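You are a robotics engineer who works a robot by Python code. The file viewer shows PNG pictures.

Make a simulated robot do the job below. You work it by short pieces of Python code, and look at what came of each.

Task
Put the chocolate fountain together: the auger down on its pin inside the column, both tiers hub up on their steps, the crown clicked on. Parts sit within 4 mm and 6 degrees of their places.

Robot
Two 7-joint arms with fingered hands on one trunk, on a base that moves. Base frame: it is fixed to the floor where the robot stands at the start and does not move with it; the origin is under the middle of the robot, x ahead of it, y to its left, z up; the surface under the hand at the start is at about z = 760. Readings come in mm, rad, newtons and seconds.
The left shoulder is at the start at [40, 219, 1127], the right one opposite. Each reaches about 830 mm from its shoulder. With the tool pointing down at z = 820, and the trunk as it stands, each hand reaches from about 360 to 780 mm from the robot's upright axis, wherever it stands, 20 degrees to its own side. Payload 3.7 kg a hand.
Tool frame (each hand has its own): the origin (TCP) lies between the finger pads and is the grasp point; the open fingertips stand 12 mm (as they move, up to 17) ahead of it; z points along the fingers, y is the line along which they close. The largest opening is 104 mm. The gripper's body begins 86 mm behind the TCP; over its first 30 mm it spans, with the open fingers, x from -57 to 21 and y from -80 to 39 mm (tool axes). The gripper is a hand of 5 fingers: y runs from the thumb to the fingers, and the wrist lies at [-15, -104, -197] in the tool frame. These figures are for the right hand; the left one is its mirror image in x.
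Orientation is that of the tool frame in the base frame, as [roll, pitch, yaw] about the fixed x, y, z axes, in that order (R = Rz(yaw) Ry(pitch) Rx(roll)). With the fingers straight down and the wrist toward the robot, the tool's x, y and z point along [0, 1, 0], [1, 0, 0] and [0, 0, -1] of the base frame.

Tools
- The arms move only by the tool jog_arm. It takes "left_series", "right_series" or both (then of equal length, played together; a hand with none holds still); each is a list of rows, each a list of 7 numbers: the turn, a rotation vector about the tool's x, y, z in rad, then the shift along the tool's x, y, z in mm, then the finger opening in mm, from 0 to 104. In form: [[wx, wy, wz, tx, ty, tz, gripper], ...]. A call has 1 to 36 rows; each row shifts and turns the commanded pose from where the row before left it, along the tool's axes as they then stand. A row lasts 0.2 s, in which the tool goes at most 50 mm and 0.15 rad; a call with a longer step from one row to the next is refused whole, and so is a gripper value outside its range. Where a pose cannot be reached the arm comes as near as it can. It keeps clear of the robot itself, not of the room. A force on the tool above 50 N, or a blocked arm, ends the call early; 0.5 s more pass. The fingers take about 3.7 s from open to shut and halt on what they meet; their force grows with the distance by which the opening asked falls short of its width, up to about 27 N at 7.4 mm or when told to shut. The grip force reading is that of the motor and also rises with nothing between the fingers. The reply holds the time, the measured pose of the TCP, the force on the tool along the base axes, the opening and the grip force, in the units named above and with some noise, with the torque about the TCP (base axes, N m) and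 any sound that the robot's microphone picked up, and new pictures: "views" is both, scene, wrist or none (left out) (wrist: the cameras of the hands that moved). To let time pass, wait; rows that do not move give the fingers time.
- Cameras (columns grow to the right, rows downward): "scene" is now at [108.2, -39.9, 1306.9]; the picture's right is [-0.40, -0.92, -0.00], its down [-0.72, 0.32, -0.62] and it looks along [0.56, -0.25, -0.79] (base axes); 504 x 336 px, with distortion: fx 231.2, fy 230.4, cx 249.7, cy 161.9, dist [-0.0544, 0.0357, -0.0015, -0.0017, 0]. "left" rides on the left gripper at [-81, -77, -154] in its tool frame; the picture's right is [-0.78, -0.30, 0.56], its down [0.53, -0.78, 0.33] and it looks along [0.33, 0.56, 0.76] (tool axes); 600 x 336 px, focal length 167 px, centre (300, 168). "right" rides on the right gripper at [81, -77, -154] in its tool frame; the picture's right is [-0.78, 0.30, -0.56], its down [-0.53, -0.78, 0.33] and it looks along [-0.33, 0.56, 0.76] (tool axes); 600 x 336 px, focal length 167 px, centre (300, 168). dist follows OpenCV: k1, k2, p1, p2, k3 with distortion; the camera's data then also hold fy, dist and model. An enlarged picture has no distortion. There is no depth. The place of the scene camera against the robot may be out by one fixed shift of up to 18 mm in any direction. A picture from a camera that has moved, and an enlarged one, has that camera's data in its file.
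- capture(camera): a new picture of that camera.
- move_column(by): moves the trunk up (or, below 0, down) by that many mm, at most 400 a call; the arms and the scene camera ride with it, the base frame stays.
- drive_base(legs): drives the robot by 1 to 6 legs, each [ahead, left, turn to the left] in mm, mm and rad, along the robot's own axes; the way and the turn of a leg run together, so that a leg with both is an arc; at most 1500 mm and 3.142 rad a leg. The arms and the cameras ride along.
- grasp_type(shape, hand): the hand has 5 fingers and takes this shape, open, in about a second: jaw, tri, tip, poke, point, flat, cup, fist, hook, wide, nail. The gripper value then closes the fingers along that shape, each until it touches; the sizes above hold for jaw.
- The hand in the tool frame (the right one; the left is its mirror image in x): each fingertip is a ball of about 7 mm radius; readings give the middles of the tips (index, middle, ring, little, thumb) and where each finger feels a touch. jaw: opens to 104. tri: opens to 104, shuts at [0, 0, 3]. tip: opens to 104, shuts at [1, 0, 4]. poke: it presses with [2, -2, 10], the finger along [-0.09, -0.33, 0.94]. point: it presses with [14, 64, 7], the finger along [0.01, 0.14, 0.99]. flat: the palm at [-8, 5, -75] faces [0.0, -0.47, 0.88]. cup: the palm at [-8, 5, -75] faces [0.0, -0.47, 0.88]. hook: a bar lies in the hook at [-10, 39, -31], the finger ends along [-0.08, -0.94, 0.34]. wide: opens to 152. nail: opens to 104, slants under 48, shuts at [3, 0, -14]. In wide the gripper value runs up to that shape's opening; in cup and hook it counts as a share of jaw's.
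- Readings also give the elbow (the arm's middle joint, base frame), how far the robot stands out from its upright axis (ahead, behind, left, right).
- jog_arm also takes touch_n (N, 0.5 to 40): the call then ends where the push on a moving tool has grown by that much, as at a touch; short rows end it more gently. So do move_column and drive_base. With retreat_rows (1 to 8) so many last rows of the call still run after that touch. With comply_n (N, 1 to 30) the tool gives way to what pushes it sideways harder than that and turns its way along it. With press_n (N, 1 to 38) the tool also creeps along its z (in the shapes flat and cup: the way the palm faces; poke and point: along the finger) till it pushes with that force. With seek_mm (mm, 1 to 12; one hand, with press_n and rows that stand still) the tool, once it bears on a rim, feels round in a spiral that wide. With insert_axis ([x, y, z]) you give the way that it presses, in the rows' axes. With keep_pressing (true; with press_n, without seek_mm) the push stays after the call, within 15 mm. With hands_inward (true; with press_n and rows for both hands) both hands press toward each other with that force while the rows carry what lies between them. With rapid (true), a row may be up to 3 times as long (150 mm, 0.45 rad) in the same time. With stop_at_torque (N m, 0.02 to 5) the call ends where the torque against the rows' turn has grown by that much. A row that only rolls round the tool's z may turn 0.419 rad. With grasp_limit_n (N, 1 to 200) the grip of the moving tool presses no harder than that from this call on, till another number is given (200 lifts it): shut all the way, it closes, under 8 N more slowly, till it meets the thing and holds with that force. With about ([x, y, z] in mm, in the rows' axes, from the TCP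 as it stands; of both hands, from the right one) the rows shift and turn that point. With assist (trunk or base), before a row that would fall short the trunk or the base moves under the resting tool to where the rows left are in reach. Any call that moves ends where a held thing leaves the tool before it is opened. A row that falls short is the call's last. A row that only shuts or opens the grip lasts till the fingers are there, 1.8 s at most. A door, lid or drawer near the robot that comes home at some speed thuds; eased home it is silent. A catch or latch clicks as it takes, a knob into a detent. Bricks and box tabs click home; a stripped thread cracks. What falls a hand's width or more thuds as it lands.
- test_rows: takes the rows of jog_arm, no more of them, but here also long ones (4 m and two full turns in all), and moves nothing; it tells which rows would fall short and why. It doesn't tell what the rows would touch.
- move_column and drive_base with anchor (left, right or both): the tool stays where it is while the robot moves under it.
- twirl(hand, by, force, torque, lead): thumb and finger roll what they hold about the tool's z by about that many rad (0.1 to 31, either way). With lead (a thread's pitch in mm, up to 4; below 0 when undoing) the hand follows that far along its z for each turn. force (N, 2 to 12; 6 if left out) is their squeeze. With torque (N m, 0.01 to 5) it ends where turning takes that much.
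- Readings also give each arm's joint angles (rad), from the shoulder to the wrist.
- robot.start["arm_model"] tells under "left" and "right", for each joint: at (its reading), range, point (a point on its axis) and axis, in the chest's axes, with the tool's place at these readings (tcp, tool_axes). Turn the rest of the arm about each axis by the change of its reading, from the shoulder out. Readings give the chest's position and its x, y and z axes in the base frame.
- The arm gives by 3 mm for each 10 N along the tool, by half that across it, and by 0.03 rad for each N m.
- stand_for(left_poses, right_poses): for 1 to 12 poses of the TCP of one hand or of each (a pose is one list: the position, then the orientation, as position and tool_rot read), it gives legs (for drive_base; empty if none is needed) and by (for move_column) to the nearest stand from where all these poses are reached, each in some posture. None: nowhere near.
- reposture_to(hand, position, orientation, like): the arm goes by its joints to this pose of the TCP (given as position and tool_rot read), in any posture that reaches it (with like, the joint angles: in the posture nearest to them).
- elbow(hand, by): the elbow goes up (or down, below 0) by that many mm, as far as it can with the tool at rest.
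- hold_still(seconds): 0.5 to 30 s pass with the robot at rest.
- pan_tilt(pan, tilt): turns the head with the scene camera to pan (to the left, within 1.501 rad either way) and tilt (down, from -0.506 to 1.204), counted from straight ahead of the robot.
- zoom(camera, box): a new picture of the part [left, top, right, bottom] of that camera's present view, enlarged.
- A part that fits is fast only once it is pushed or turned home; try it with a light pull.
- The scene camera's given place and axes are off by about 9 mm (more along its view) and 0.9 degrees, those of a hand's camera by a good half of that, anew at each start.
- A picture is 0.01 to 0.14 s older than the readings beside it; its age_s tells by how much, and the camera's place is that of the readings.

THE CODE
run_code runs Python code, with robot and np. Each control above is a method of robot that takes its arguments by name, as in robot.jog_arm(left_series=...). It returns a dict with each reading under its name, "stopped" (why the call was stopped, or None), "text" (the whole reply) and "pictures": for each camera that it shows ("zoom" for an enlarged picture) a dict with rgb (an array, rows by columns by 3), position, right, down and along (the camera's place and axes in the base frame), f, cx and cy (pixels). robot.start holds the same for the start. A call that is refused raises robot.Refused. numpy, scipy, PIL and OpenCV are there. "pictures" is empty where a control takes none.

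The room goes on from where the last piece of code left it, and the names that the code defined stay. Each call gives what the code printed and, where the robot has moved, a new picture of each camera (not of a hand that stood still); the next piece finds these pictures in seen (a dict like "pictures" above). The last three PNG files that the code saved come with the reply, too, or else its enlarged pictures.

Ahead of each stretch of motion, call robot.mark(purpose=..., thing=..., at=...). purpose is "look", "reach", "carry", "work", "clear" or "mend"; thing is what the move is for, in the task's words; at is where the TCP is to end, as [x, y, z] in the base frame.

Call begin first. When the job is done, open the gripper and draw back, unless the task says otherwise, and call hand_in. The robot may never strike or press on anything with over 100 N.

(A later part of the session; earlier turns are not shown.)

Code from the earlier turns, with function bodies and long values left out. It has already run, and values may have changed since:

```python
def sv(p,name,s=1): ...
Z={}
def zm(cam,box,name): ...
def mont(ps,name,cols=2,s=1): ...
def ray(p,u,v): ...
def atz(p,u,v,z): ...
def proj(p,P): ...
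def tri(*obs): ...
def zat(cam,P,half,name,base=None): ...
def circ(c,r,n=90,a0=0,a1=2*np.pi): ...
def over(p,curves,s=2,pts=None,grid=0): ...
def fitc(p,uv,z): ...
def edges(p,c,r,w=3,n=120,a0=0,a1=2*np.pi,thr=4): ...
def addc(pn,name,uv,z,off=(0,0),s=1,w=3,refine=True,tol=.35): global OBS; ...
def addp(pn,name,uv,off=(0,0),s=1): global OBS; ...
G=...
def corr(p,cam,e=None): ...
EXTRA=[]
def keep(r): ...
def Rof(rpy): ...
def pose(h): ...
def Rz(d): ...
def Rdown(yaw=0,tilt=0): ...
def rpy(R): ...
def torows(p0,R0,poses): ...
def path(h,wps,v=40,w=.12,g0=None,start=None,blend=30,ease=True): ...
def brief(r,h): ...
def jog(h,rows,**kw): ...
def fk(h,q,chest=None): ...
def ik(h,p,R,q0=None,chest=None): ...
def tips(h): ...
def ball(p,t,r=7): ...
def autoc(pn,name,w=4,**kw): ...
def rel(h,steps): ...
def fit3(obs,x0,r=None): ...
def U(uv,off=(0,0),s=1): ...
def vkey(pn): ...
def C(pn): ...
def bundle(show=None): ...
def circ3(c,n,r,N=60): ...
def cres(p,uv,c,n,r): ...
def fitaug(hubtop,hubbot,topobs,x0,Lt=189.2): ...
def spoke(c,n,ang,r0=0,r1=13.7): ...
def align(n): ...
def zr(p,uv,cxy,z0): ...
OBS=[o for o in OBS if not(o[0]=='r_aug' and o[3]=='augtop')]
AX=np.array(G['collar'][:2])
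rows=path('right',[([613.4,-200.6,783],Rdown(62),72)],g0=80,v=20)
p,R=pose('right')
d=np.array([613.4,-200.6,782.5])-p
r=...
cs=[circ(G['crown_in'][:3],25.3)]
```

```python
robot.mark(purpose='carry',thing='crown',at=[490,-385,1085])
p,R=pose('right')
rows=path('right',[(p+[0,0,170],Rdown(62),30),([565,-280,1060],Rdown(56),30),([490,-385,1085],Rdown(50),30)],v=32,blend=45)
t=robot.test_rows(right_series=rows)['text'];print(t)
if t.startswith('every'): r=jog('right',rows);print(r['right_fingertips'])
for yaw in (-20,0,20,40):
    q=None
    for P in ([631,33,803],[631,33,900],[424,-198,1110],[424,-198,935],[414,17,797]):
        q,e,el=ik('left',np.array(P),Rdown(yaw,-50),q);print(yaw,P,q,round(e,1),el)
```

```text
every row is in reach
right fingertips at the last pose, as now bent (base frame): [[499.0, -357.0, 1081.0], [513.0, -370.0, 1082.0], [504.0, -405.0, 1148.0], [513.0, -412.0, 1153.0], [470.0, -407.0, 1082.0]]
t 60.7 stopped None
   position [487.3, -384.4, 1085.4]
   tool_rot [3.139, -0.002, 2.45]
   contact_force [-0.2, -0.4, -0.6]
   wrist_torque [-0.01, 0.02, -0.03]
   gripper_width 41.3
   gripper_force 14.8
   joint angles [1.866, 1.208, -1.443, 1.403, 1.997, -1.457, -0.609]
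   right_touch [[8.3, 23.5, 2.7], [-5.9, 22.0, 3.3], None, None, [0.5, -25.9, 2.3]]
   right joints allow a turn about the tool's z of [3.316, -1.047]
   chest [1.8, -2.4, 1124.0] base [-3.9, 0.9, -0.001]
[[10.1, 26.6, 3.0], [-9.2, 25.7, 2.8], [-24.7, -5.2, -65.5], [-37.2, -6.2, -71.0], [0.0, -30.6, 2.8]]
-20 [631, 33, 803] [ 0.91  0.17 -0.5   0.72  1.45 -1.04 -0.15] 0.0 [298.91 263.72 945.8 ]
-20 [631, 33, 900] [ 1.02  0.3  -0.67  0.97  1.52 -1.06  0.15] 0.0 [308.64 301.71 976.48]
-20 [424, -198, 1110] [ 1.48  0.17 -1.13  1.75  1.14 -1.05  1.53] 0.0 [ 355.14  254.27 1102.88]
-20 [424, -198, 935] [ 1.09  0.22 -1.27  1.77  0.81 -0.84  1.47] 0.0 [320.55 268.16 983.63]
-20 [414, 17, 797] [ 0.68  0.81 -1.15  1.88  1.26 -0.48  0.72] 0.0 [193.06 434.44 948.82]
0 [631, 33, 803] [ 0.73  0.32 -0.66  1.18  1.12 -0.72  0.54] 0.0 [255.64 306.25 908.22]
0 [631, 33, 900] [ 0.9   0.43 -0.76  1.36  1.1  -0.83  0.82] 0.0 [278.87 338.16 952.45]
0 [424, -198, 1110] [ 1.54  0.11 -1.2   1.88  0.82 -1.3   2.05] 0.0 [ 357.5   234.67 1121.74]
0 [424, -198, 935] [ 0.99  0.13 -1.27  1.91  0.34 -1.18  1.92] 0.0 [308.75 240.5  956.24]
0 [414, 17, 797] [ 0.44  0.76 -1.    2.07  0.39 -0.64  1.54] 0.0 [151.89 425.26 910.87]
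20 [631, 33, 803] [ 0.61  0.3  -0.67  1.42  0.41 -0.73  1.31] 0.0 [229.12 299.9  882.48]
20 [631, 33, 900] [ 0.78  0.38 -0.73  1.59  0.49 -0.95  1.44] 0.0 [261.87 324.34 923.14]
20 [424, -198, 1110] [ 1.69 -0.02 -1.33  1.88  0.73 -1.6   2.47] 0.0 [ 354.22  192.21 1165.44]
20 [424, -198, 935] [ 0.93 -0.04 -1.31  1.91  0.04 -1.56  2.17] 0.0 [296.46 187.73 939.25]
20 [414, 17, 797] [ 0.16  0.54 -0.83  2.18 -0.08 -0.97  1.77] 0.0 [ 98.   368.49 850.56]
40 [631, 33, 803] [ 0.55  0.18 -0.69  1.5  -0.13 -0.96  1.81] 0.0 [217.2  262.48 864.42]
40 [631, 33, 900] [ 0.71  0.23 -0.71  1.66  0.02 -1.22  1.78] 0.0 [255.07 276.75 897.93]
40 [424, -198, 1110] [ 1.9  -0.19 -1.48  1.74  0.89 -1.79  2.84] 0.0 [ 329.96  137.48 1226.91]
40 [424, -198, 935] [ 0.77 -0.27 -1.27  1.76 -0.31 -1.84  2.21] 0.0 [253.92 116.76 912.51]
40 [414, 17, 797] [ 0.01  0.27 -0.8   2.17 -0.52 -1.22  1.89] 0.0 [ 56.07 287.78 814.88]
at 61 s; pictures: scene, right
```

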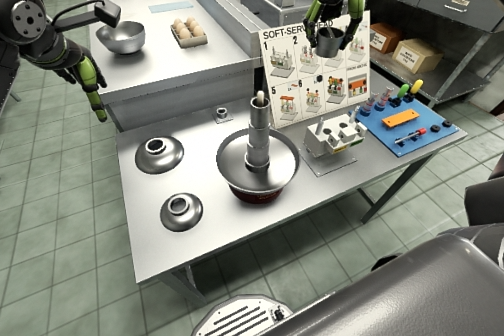

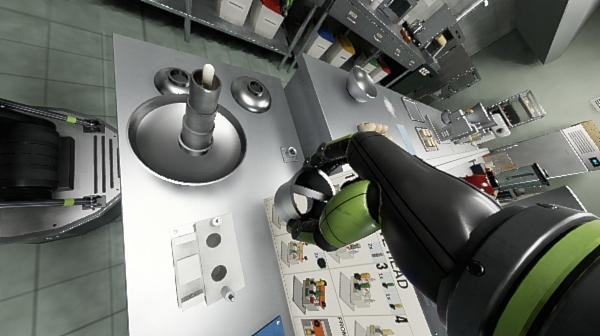

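```python
RT=Rdown(-10,-50)
robot.mark(purpose='reach',thing='large tier',at=[631.7,35.3,803])
r=keep(robot.grasp_type(shape='tip',hand='left'));print(r['left_fingertips'])
pg=np.array([631.2,32.6,801])-RT@[0,-.5,3.3];print(pg)
rows=path('left',[(pg+[0,0,110],RT,82),(pg+[0,0,40],RT,78)],g0=100,v=30,w=.13)
t=robot.test_rows(left_series=rows)['text'];print(t)
if t.startswith('every'): r=jog('left',rows);print(r['left_fingertips'],r['left_elbow'])
L=[zat(k,G['far'][:3]+[0,0,15],75,k[0]+'_t3') for k in ['scene','right','left']]
mont([over(C(k),[circ(G['far'][:3],28.1)]+[ball(C(k),t) for t in tips('left')],1.5) for k in ['s_t3','r_t3','l_t3']],'a.png',2)
```

```text
[[-0.9, 58.0, 2.0], [8.6, -3.6, -42.0], [25.7, -8.1, -50.1], [36.4, -8.9, -55.1], [0.2, -59.2, 2.6]]
[632.13  35.   803.12]
every row is in reach
left fingertips at the last pose, as now bent (base frame): [[688.0, 24.0, 843.0], [635.0, 74.0, 864.0], [633.0, 92.0, 858.0], [633.0, 102.0, 852.0], [573.0, 45.0, 843.0]]
t 65.1 stopped None
   position [632.2, 35.8, 844.0]
   tool_rot [3.138, 0.874, 1.389]
   contact_force [-0.3, 0.4, -0.1]
   wrist_torque [0.0, -0.01, -0.03]
   gripper_width 77.7
   gripper_force 0.0
   joint angles [0.773, 0.201, -0.377, 1.101, 1.145, -1.028, 0.234]
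   right_touch [[7.4, 21.8, 4.4], [-5.7, 21.5, 3.5], None, None, [-0.3, -26.5, 1.7]]
   left joints allow a turn about the tool's z of [0.698, -1.571]
   chest [1.9, -2.1, 1124.0] base [-3.9, 0.9, -0.001]
[[-0.1, 46.7, 3.7], [8.8, -3.4, -46.7], [24.9, -6.5, -57.0], [35.6, -7.7, -62.3], [0.0, -46.9, 3.3]] [273.1, 273.4, 912.5]
at 65 s; pictures: scene, left, a.png
```

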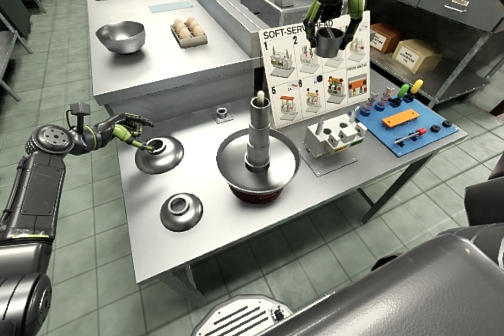

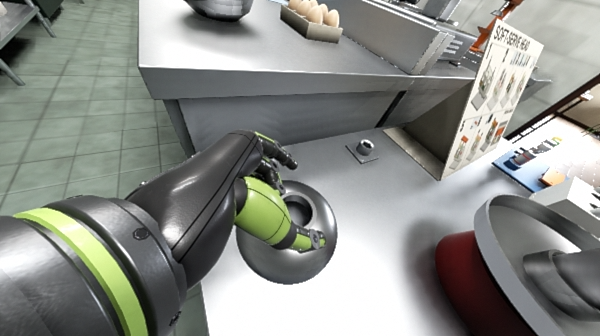

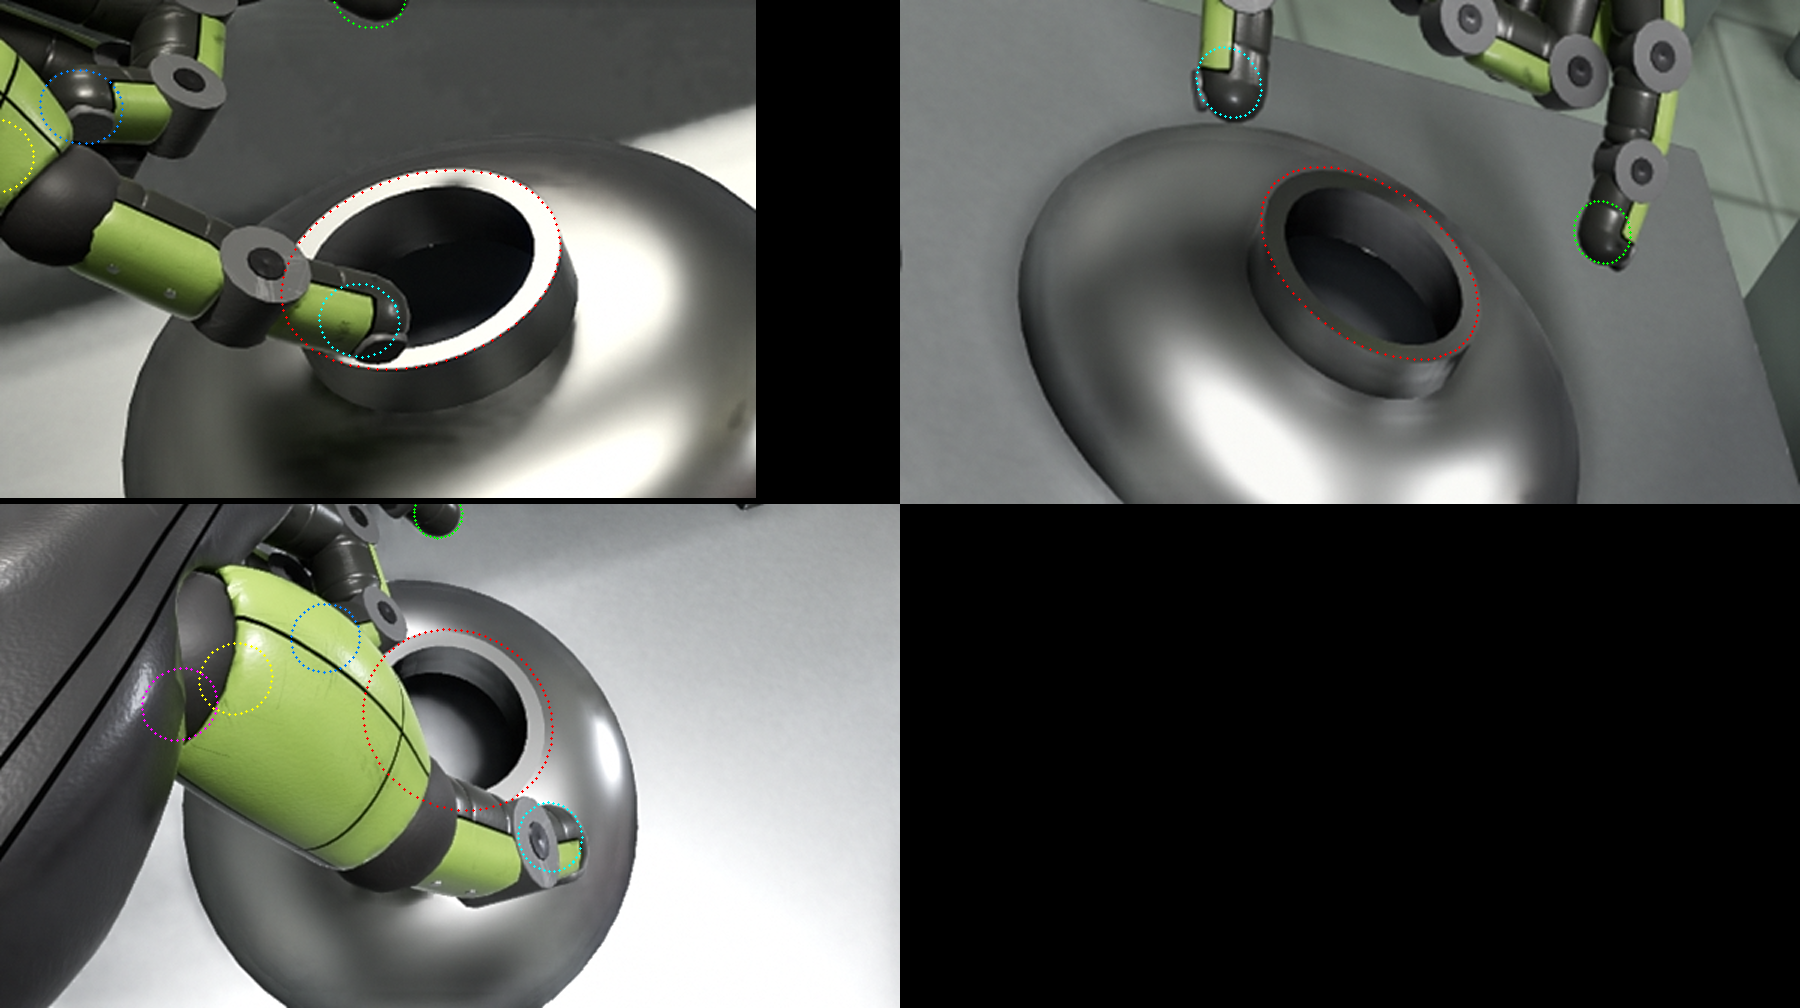

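```python
addc('l_t3','far_in',[(398,665),(445,646),(505,672),(527,728),(510,774),(480,789)],807.5,(0,504),1.5,refine=False)
autoc('r_t3','far_in',3)
zat('left',G['screw'],25,'l_scr');zat('left',G['cardBL'],40,'l_cbl');zat('left',G['cardTL'],40,'l_ctl');zat('left',G['far'][:3],35,'l_t4')
mont([Z['l_scr'],Z['l_cbl'],Z['l_ctl'],Z['l_t4']],'a.png',2,1.3)
T_=tips('left');p,R=pose('left')
print(T_[[0,4]])
th=tri((C('s_t3'),*U((372,318),s=1.5)),(C('r_t3'),*U((1233,88),(900,0),1.5)));print('thumb',th)
dip=tri((C('s_t3'),*U((186,82),s=1.5)),(C('r_t3'),*U((1581,70),(900,0),1.5)));print('mid DIP',dip,R.T@(dip[0]-p),dip[0]-p)
print('index',atz(C('r_t3'),*U((1607,232),(900,0),1.5),th[0][2]))
```

```text
l_t3 far_in [634.83  30.25 807.5 ] 22.6 6
r_t3 far_in [638.48  41.31 807.45] 23.53 99
[[677.64  24.63 841.81]
 [585.6   41.66 841.77]]
thumb (array([585.73,  39.51, 841.95]), [0.5, 0.5])
mid DIP (array([674.74,  65.68, 843.99]), [7.6, 7.6]) [ 23.8   36.54 -28.3 ] [42.54 29.88 -0.01]
index [679.13  24.87 841.95]
at 65 s; pictures: a.png
```

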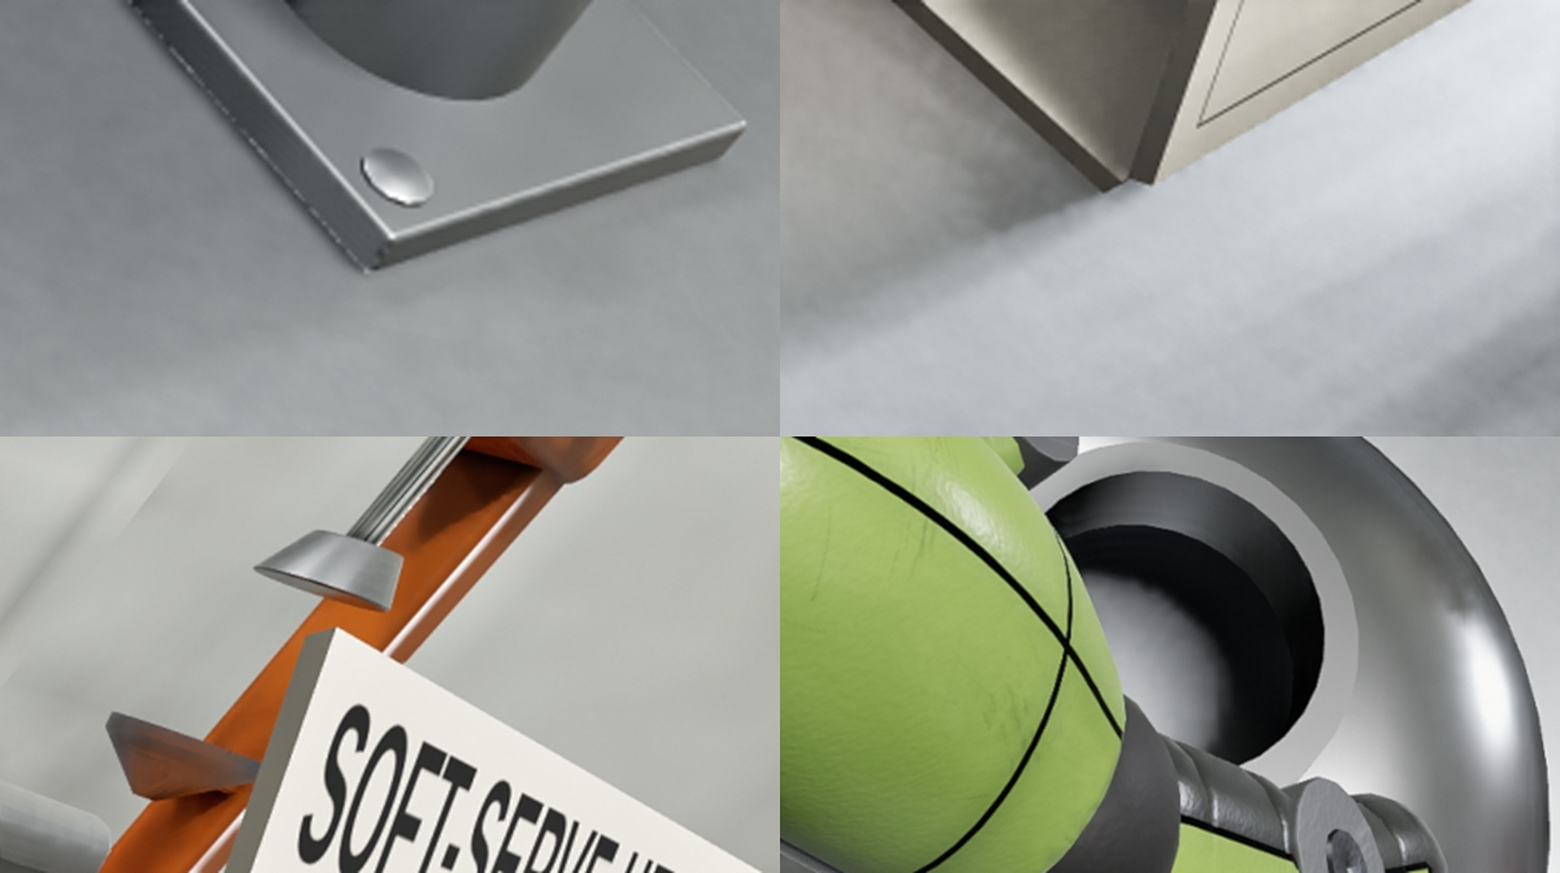

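```python
OBS=[o for o in OBS if o[0]!='l_t3']
addc('l_t4','far_in',[(1046,514),(1150,471),(1270,520),(1324,635),(1295,725),(1245,764)],807.5,(780,437),1.3,refine=False)
addp('l_scr','screw',(397,176),s=1.3);addp('l_ctl','cardTL',(337,629),(0,437),1.3)
addp('s_t3','f3',(372,318),s=1.5);addp('r_t3','f3',(1233,88),(900,0),1.5);addp('l_t3','f3',(552,840),(0,504),1.5)
F3=T_[4].copy();EXTRA.append(lambda g,E:(g['f3']-F3)/1.5)
bundle(['crown_in','far_in','near_in','collar','far','near','f3'])
dip=tri((C('s_t3'),*U((186,82),s=1.5)),(C('r_t3'),*U((1470,17),(900,0),1.5)));print('mid DIP',dip,R.T@(dip[0]-p),dip[0]-p)
```

```text
l_t4 far_in [634.69  31.27 807.5 ] 23.28 6
collar [ 423.93 -197.9   864.89   31.85] [0.78 0.64 1.34 0.14]
crown_in [ 613.7  -199.9   801.66   25.32] [0.69 0.63 0.99 0.07]
f3 [585.12  40.51 840.81] [0.8  0.77 1.  ]
far [631.38  33.55 805.45  28.15] [0.84 0.75 1.05 0.1 ]
far_in [631.47  33.61 805.33  23.08] [0.79 0.73 0.98 0.07]
near [414.33  18.26 799.74  24.69] [0.73 0.72 1.11 0.1 ]
near_in [414.14  18.14 800.02  19.57] [0.73 0.74 1.15 0.09]
{'s': array([-6.97,  7.49, -7.62,  3.99,  9.07, -0.8 ]), 'r': array([-6.19,  2.02,  5.04, -3.83, -1.68,  0.09]), 'l': array([-0.18,  4.32,  0.29, -2.03, -5.09,  2.15])} 26.489518849898857
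[('s_aug', 'card', 0.79), ('s_tiers', 'far_rim', 0.58), ('s_card', 'cardTL', 0.56), ('r_card', 'cardTL', 0.7)]
mid DIP (array([640.62,  60.01, 861.08]), [0.3, 0.3]) [  3.15   4.01 -30.37] [ 8.42 24.21 17.08]
at 65 s; pictures: none, as the robot has not moved
```

```python
RT=Rdown(-10,-55)
pg=np.array([631.6,34.1,800])-RT@[0,-.5,3.4];print(pg)
r=jog('left',path('left',[(pg,RT,70)],g0=76,v=12,w=.05))
p,R=pose('left');d=pg-p;print(d,tips('left')[[0,4]])
L=[zat(k,G['far'][:3],55,k[0]+'_t3') for k in ['scene','right','left']]
mont([over(C(k),[circ(G['far'][:3],28.1)]+[ball(C(k),t) for t in tips('left')[[0,4]]],1.5) for k in ['s_t3','r_t3','l_t3']],'a.png',2)
```

```text
[632.58  36.76 801.95]
t 66.8 stopped None
   position [631.4, 36.9, 801.3]
   tool_rot [3.14, 0.959, 1.394]
   contact_force [-0.3, 0.4, -0.8]
   wrist_torque [0.0, -0.01, -0.02]
   gripper_width 71.6
   gripper_force 0.0
   joint angles [0.737, 0.162, -0.319, 0.946, 1.262, -0.972, 0.047]
   left_touch [None, [10.2, 2.9, -23.0], None, None, None]
   right_touch [[6.2, 22.3, 3.6], [-5.9, 22.2, 3.7], None, None, [0.5, -25.9, 2.0]]
   left joints allow a turn about the tool's z of [0.524, -1.396]
   chest [1.9, -2.1, 1124.0] base [-3.9, 0.9, -0.001]
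[ 1.18 -0.14  0.65] [[672.2   26.42 798.24]
 [588.33  42.55 799.52]]
at 67 s; pictures: scene, left, a.png
```

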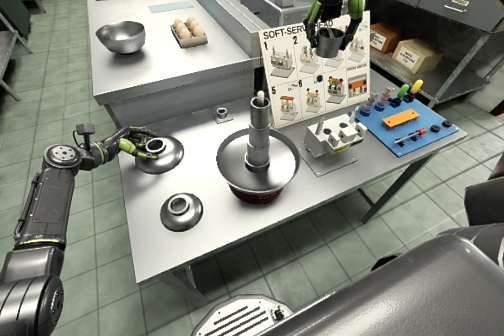

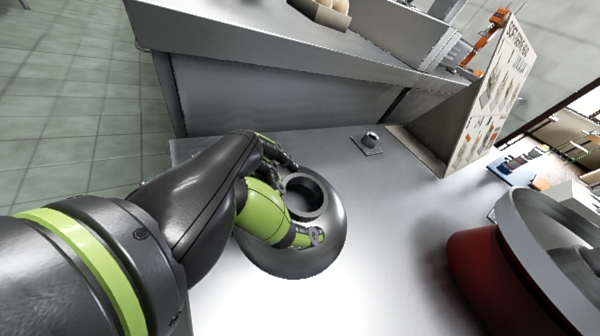

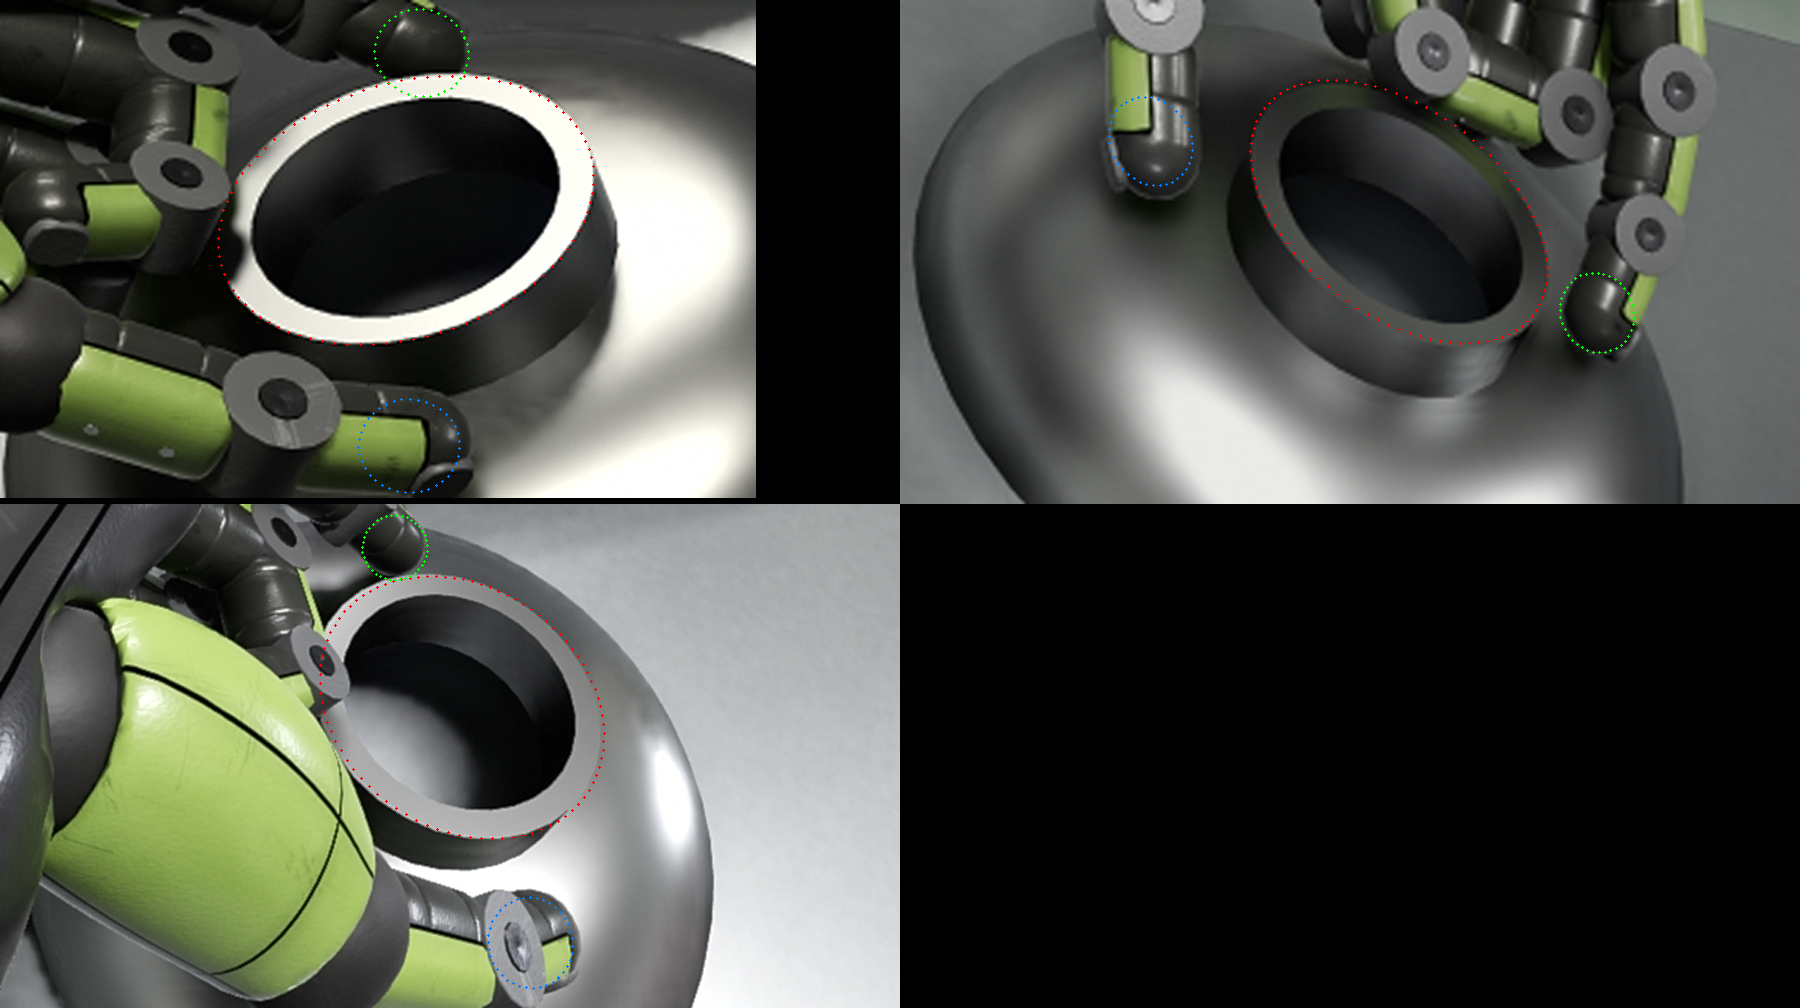

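```python
r=jog('left',rel('left',[([1.2,0,.4],65),([0,0,0],38),([0,0,0],38),([0,0,0],38)]),grasp_limit_n=20);print(r['left_fingertips'])
L=[zat(k,G['far'][:3],55,k[0]+'_t3') for k in ['scene','right','left']]
mont([over(C(k),[circ(G['far'][:3],28.1)],1.5) for k in ['s_t3','r_t3','l_t3']],'a.png',2)
p,R=pose('left');print([None if t is None else p+R@np.array(t) for t in r['left_touch']])
```

```text
t 68.5 stopped None
   position [631.7, 36.1, 803.6]
   tool_rot [3.14, 0.959, 1.394]
   contact_force [0.2, 0.1, -0.4]
   wrist_torque [0.0, -0.01, -0.01]
   gripper_width 46.1
   gripper_force 19.8
   joint angles [0.74, 0.161, -0.319, 0.944, 1.262, -0.972, 0.047]
   left_mean force [-0.3, -0.12, -0.22]
   left_touch [[0.3, 28.4, 3.6], None, None, None, [-0.5, -27.9, 3.1]]
   right_mean force [0.19, -0.02, -0.39]
   right_touch [[7.9, 21.9, 4.4], [-5.7, 22.7, 4.5], None, None, [-0.5, -26.0, 2.0]]
   left joints allow a turn about the tool's z of [0.524, -1.396]
   chest [1.9, -2.1, 1124.0] base [-3.9, 0.9, -0.001]
[[-0.1, 32.0, 3.5], [8.9, -4.1, -56.3], [25.4, -6.7, -64.1], [36.6, -5.7, -68.9], [0.1, -31.6, 3.7]]
[array([659.18,  28.41, 801.31]), None, None, None, array([603.74,  38.19, 802.2 ])]
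at 68 s; pictures: scene, left, a.png
```

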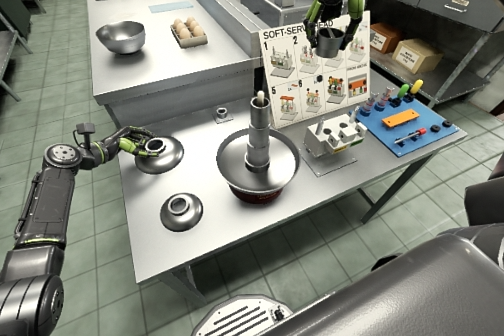

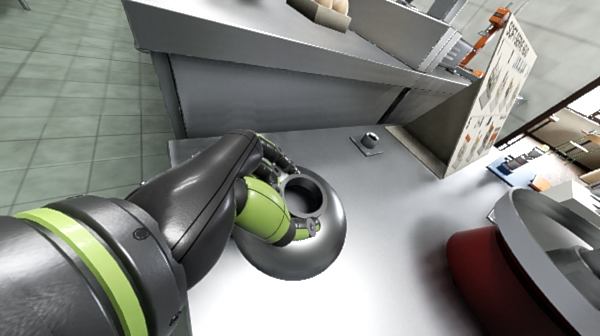

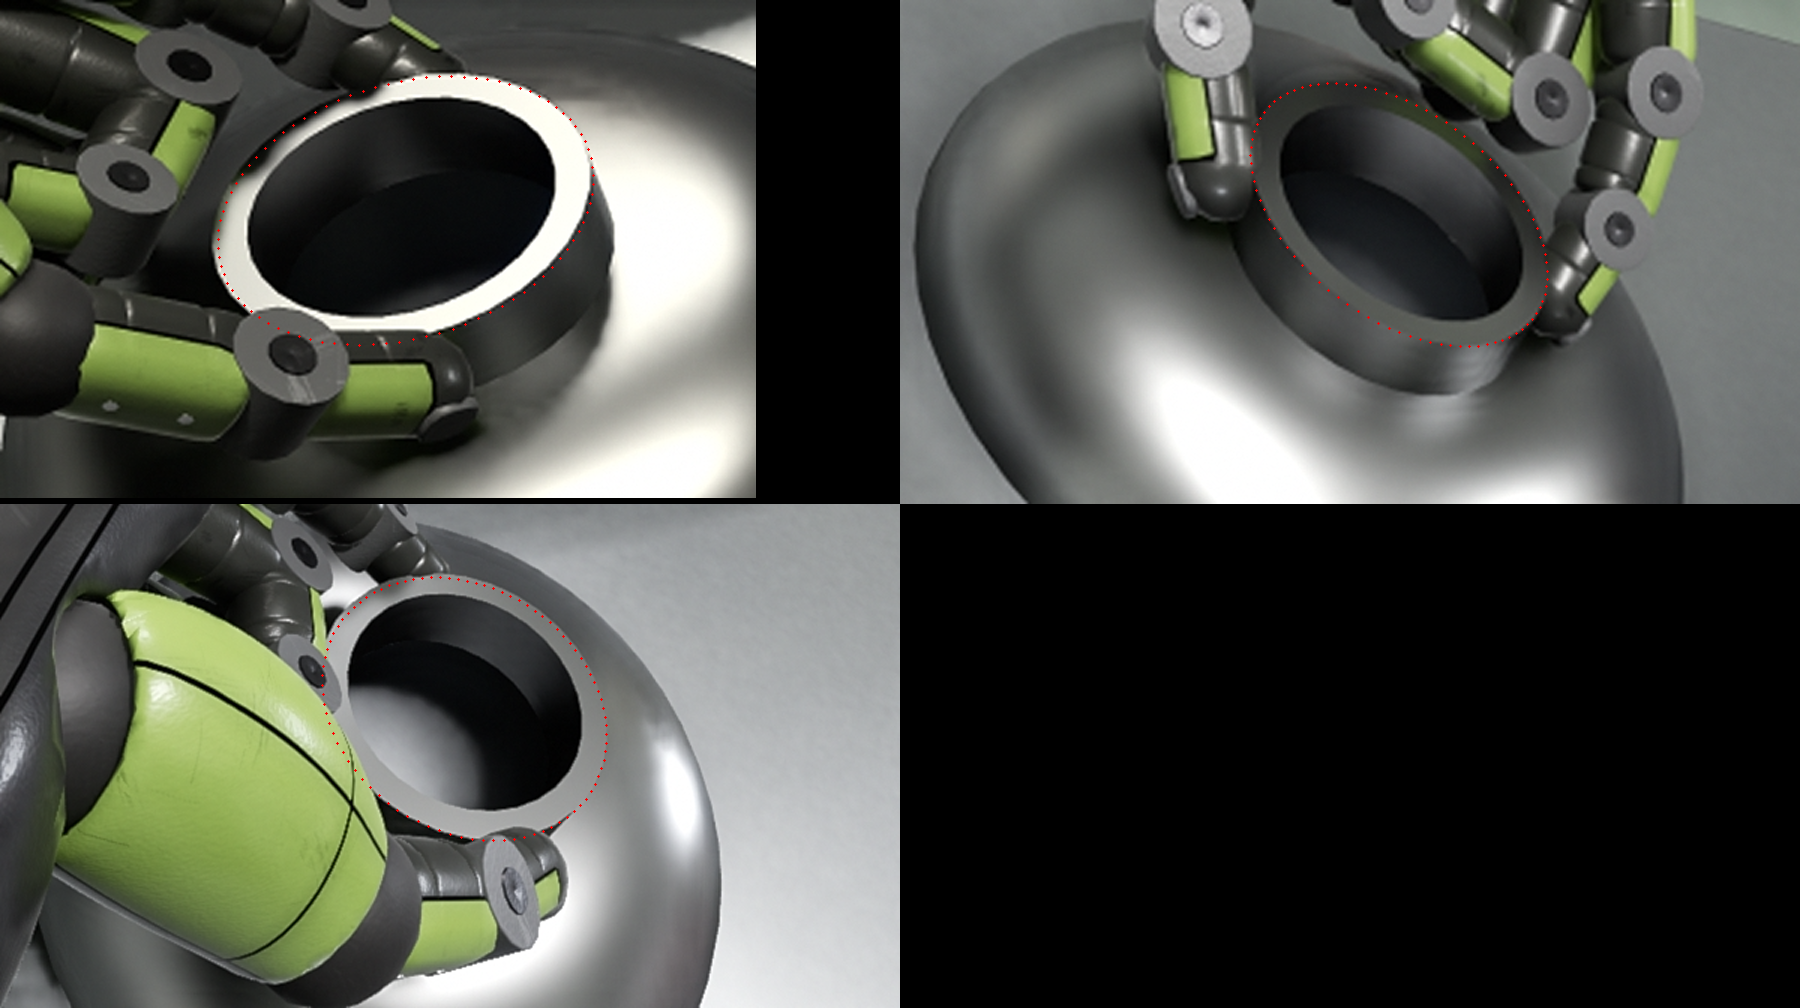

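```python
p,R=pose('left');TIER=dict(c=R.T@(np.array([631.5,34.2,805.5])-p),n=R.T@np.array([0,0,1.]))
robot.mark(purpose='carry',thing='large tier',at=[424,-196,938])
r=jog('left',path('left',[(p+[-4,-3,60],RT,38)],v=18))
p,R=pose('left');c=p+R@TIER['c'];n=R@TIER['n']
L=[zat(k,c-[0,0,15],85,k[0]+'_t3') for k in ['scene','right','left']]
mont([over(C(k),[circ3(c,n,28.1),circ3(c-44*n,n,75.5)],1.5) for k in ['s_t3','r_t3','l_t3']],'a.png',2)
```

```text
t 70.2 stopped None
   position [629.7, 33.8, 863.2]
   tool_rot [-3.141, 0.956, 1.398]
   contact_force [0.1, 0.6, -1.0]
   wrist_torque [0.0, -0.01, 0.0]
   gripper_width 46.1
   gripper_force 20.0
   joint angles [0.766, 0.197, -0.337, 1.124, 1.194, -1.047, 0.257]
   left_touch [[-0.2, 27.6, 4.0], None, None, None, [-0.1, -27.6, 3.3]]
   right_touch [[6.3, 21.9, 2.8], [-5.3, 22.1, 4.1], None, None, [0.6, -26.1, 1.2]]
   left joints allow a turn about the tool's z of [0.698, -1.571]
   chest [2.1, -2.1, 1124.0] base [-3.9, 0.9, -0.001]
at 70 s; pictures: scene, left, a.png
```

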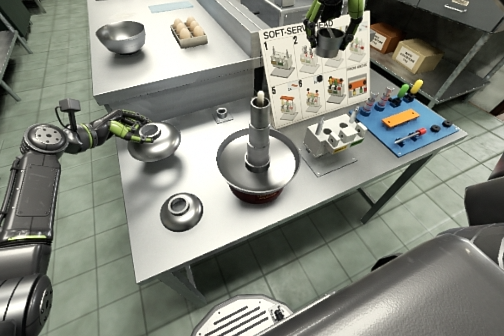

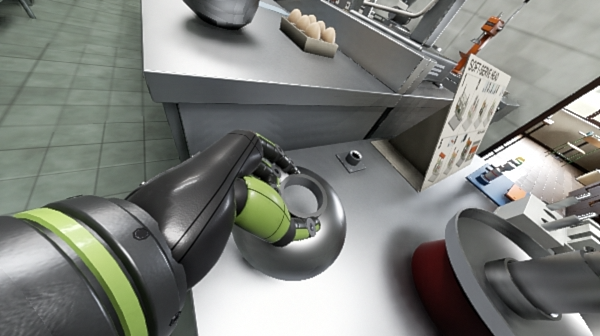

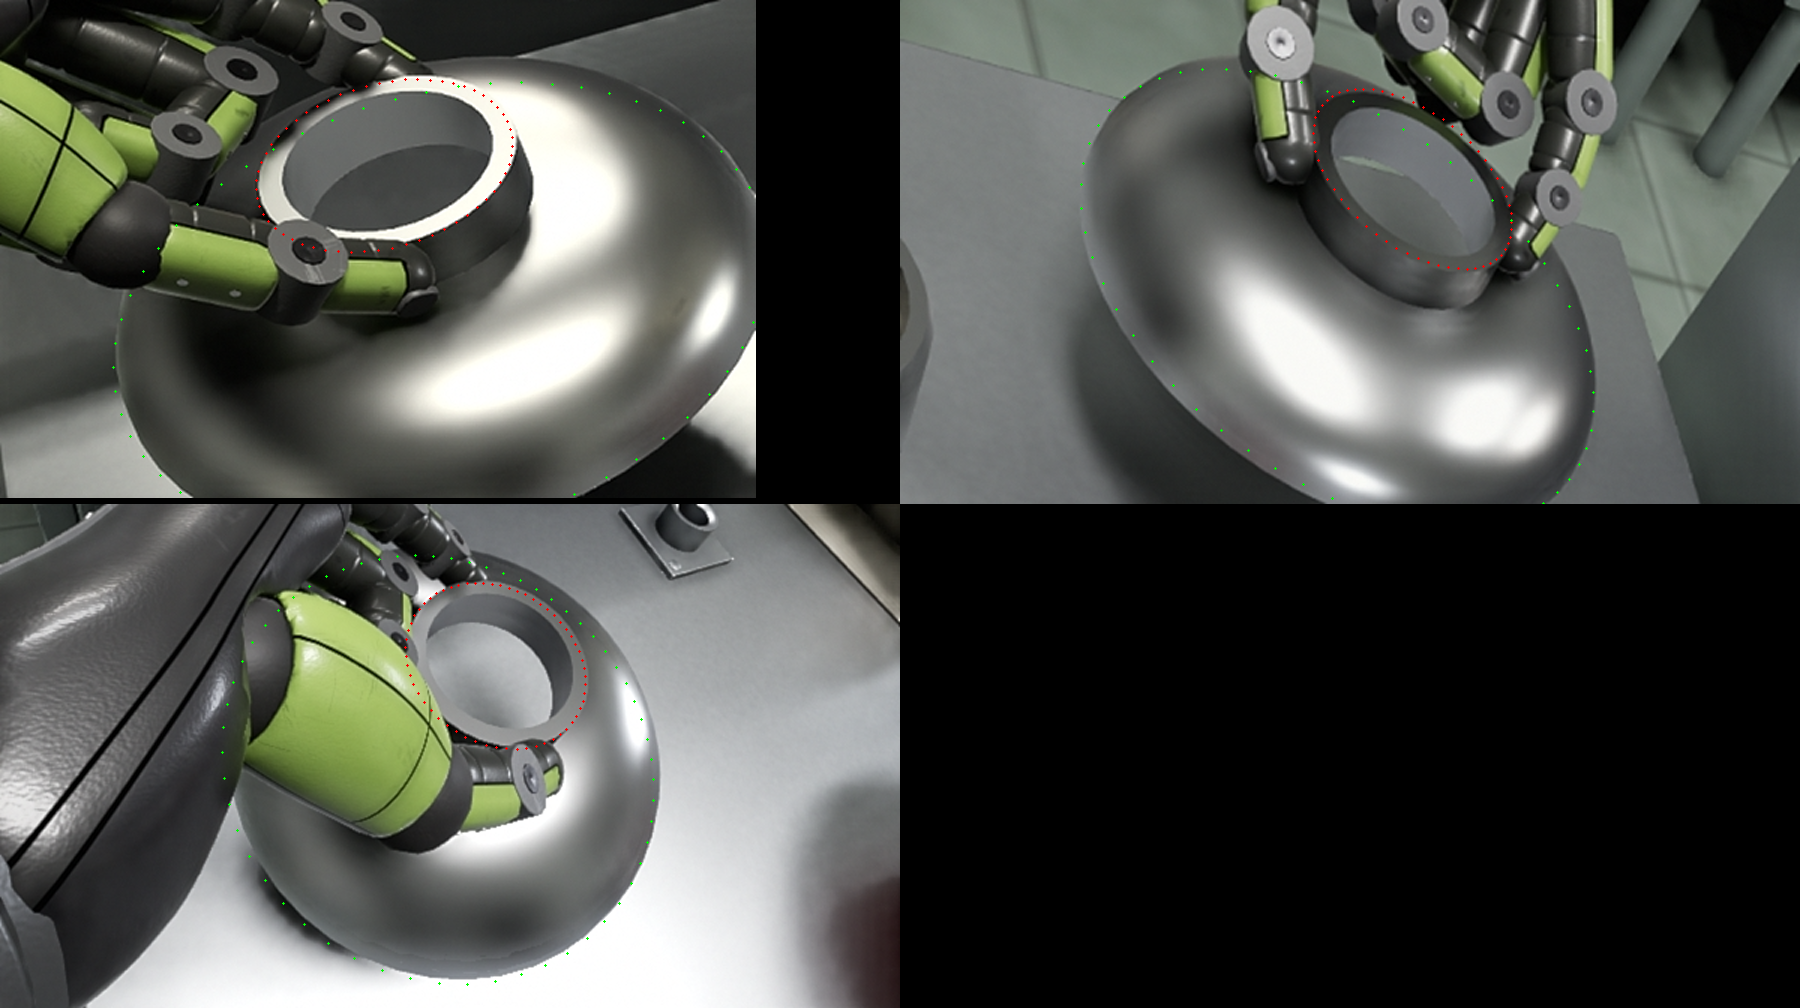

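```python
zat('scene',[424,-198,1033],28,'s_top4');zat('right',[424,-198,1033],28,'r_top4')
tp=[]
for k in ['s_top4','r_top4']:
    cc,rr=np.array([424,-198,1032.]),15.85
    for w in (8,3,2):
        uv=edges(C(k),cc,rr,w,90);cc,rr,e=fitc(C(k),uv,1032)
    print(k,cc,rr,(np.abs(e)<.3).sum());tp.append((C(k),uv[np.abs(e)<.3]))
TOP=fit3(tp,[424,-198,1032,15.85]);print(TOP)
AX=np.array(G['collar'][:2])
off=RT@TIER['c'];tgt=np.r_[AX,1058]-off;print(tgt)
rows=path('left',[([560,-30,1060],RT,38),([490,-110,1122],RT,38),([*tgt[:2],1122],RT,38),(tgt,RT,38)],v=28,blend=28)
t=robot.test_rows(left_series=rows)['text'];print(len(rows),t)
if t.startswith('every'): r=jog('left',rows)
p,R=pose('left');c=p+R@TIER['c'];n=R@TIER['n'];print(c,n)
L=[zat(k,c-[0,0,5],42,k[0]+'_t3') for k in ['scene','right','left']]
mont([over(C(k),[circ3(c,n,23.08),circ([*AX,1032],15.85),circ([*AX,1054],4.3,20)],1.5) for k in ['s_t3','r_t3','l_t3']],'a.png',2)
```

```text
s_top4 [ 423.28 -197.22 1032.  ] 15.821512705262508 75
r_top4 [ 423.87 -198.47 1032.  ] 16.295752854553914 26
(array([ 424.02, -197.59, 1031.4 ,   15.93]), 0.15)
[ 424.13 -196.   1056.1 ]
21 every row is in reach
left fingertips at the last pose, as now bent (base frame): [[455.0, -205.0, 1054.0], [430.0, -143.0, 1082.0], [431.0, -127.0, 1074.0], [432.0, -117.0, 1067.0], [392.0, -193.0, 1055.0]]
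t 74.6 stopped None
   position [423.5, -197.0, 1057.0]
   tool_rot [-3.135, 0.963, 1.404]
   contact_force [-0.6, 0.6, -1.0]
   wrist_torque [0.03, -0.02, -0.03]
   gripper_width 46.0
   gripper_force 19.5
   joint angles [1.141, 0.124, -1.023, 1.915, 0.721, -1.183, 1.698]
   left_touch [[-0.1, 28.5, 4.5], None, None, None, [1.2, -27.2, 2.7]]
   right_touch [[7.5, 22.1, 2.9], [-5.8, 22.3, 4.2], None, None, [-0.6, -26.2, 1.8]]
   left joints allow a turn about the tool's z of [0.873, -1.92]
   chest [2.5, -1.7, 1125.4] base [-3.9, 0.9, -0.001]
[ 423.32 -198.89 1058.91] [0.01 0.   1.  ]
at 75 s; pictures: scene, left, a.png
```

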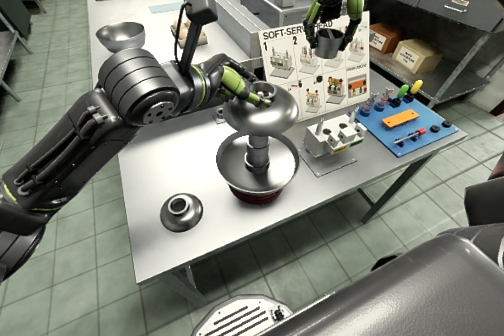

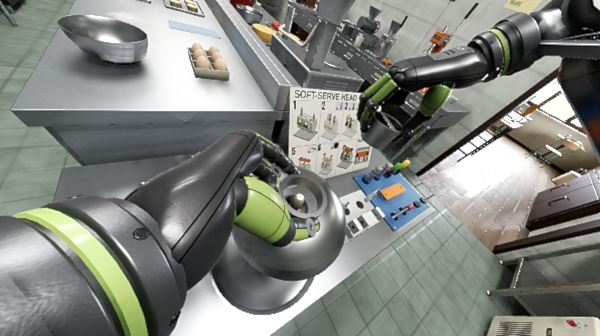

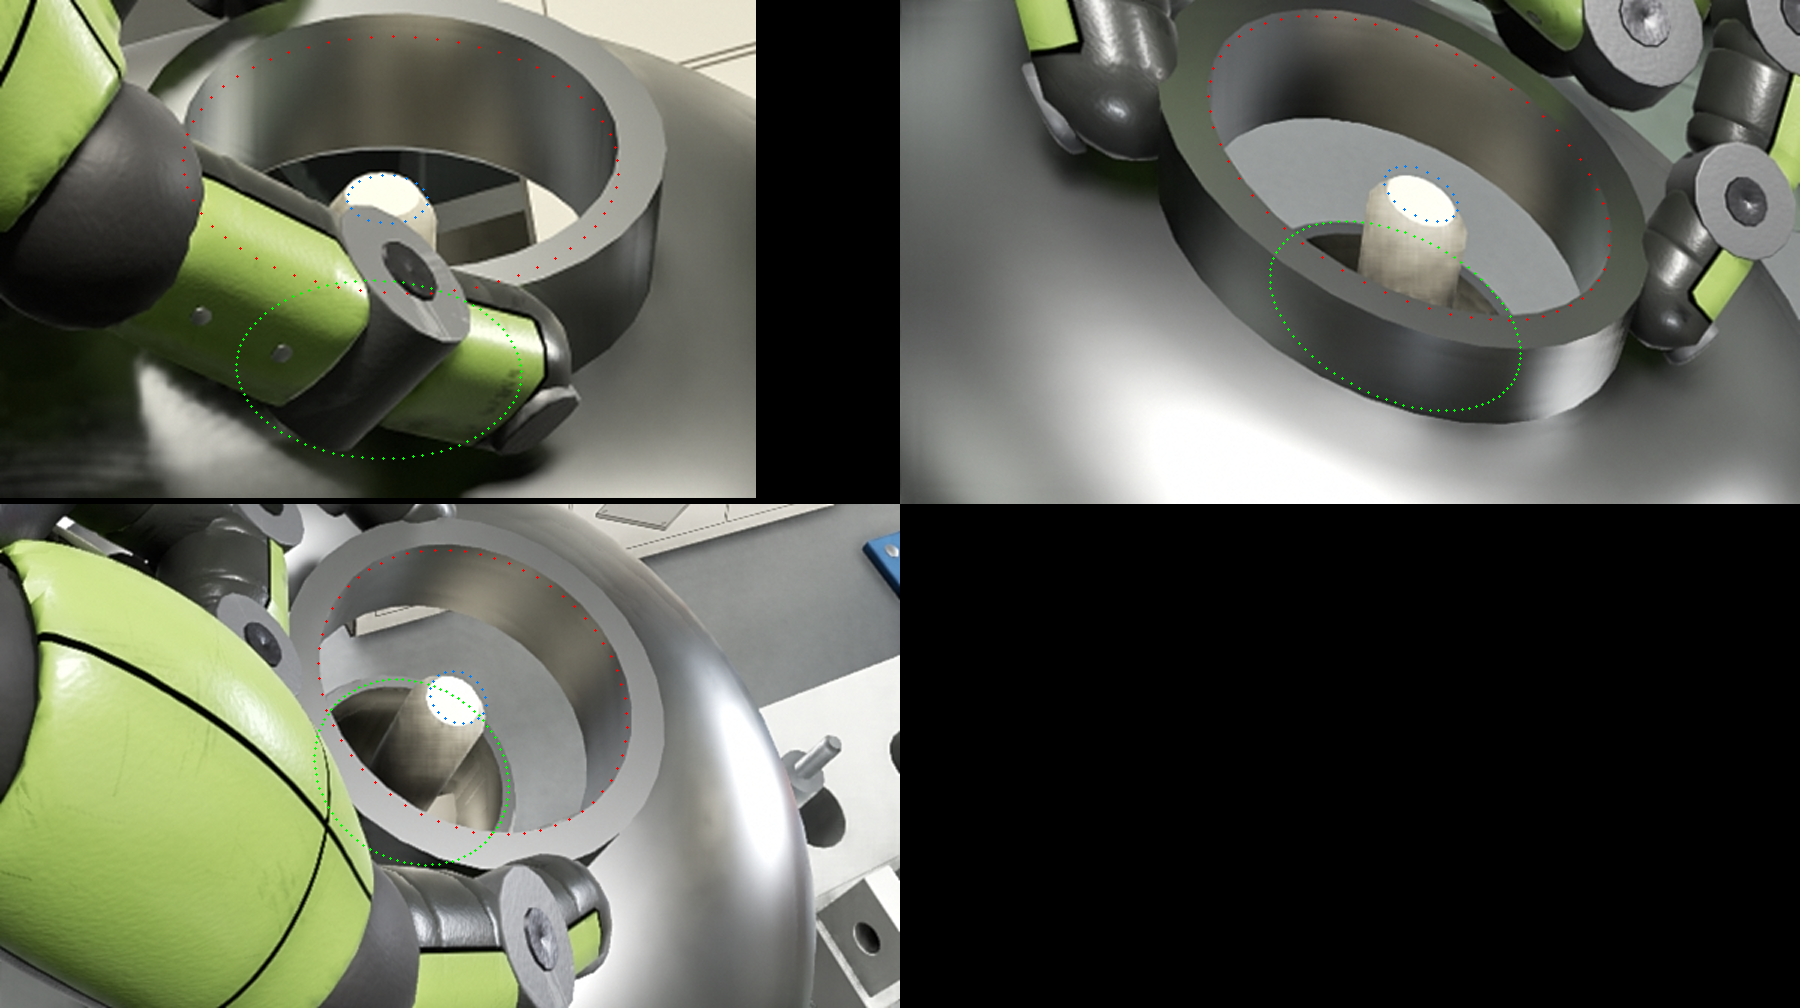

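```python
r=jog('left',rel('left',[([.2,.5,-5],38)]*2+[([0,0,-4.8],38)]*10),touch_n=5)
p,R=pose('left');c=p+R@TIER['c'];n=R@TIER['n'];print(c,n)
L=[zat(k,c+[0,0,5],48,k[0]+'_t3') for k in ['scene','right','left']]
mont([over(C(k),[circ([*AX,c[2]],23.08),circ([*AX,1031.4],15.85),circ([*AX,980.5],22)],1.5) for k in ['s_t3','r_t3','l_t3']],'a.png',2)
```

```text
t 77.5 stopped None
   position [423.8, -196.1, 998.6]
   tool_rot [-3.132, 0.963, 1.407]
   contact_force [-0.3, 0.0, -1.5]
   wrist_torque [0.0, -0.01, 0.01]
   gripper_width 46.0
   gripper_force 19.9
   joint angles [1.023, 0.164, -1.096, 1.916, 0.62, -1.079, 1.684]
   left_touch [[-0.3, 27.7, 4.5], None, None, None, [1.6, -27.4, 2.4]]
   right_touch [[7.6, 22.6, 3.1], [-6.3, 22.4, 3.6], None, None, [-0.5, -25.9, 2.3]]
   left joints allow a turn about the tool's z of [5.585, -1.92]
   chest [2.6, -1.6, 1127.1] base [-3.9, 0.9, -0.001]
[ 423.62 -198.   1000.51] [0.01 0.   1.  ]
at 78 s; pictures: scene, left, a.png
```

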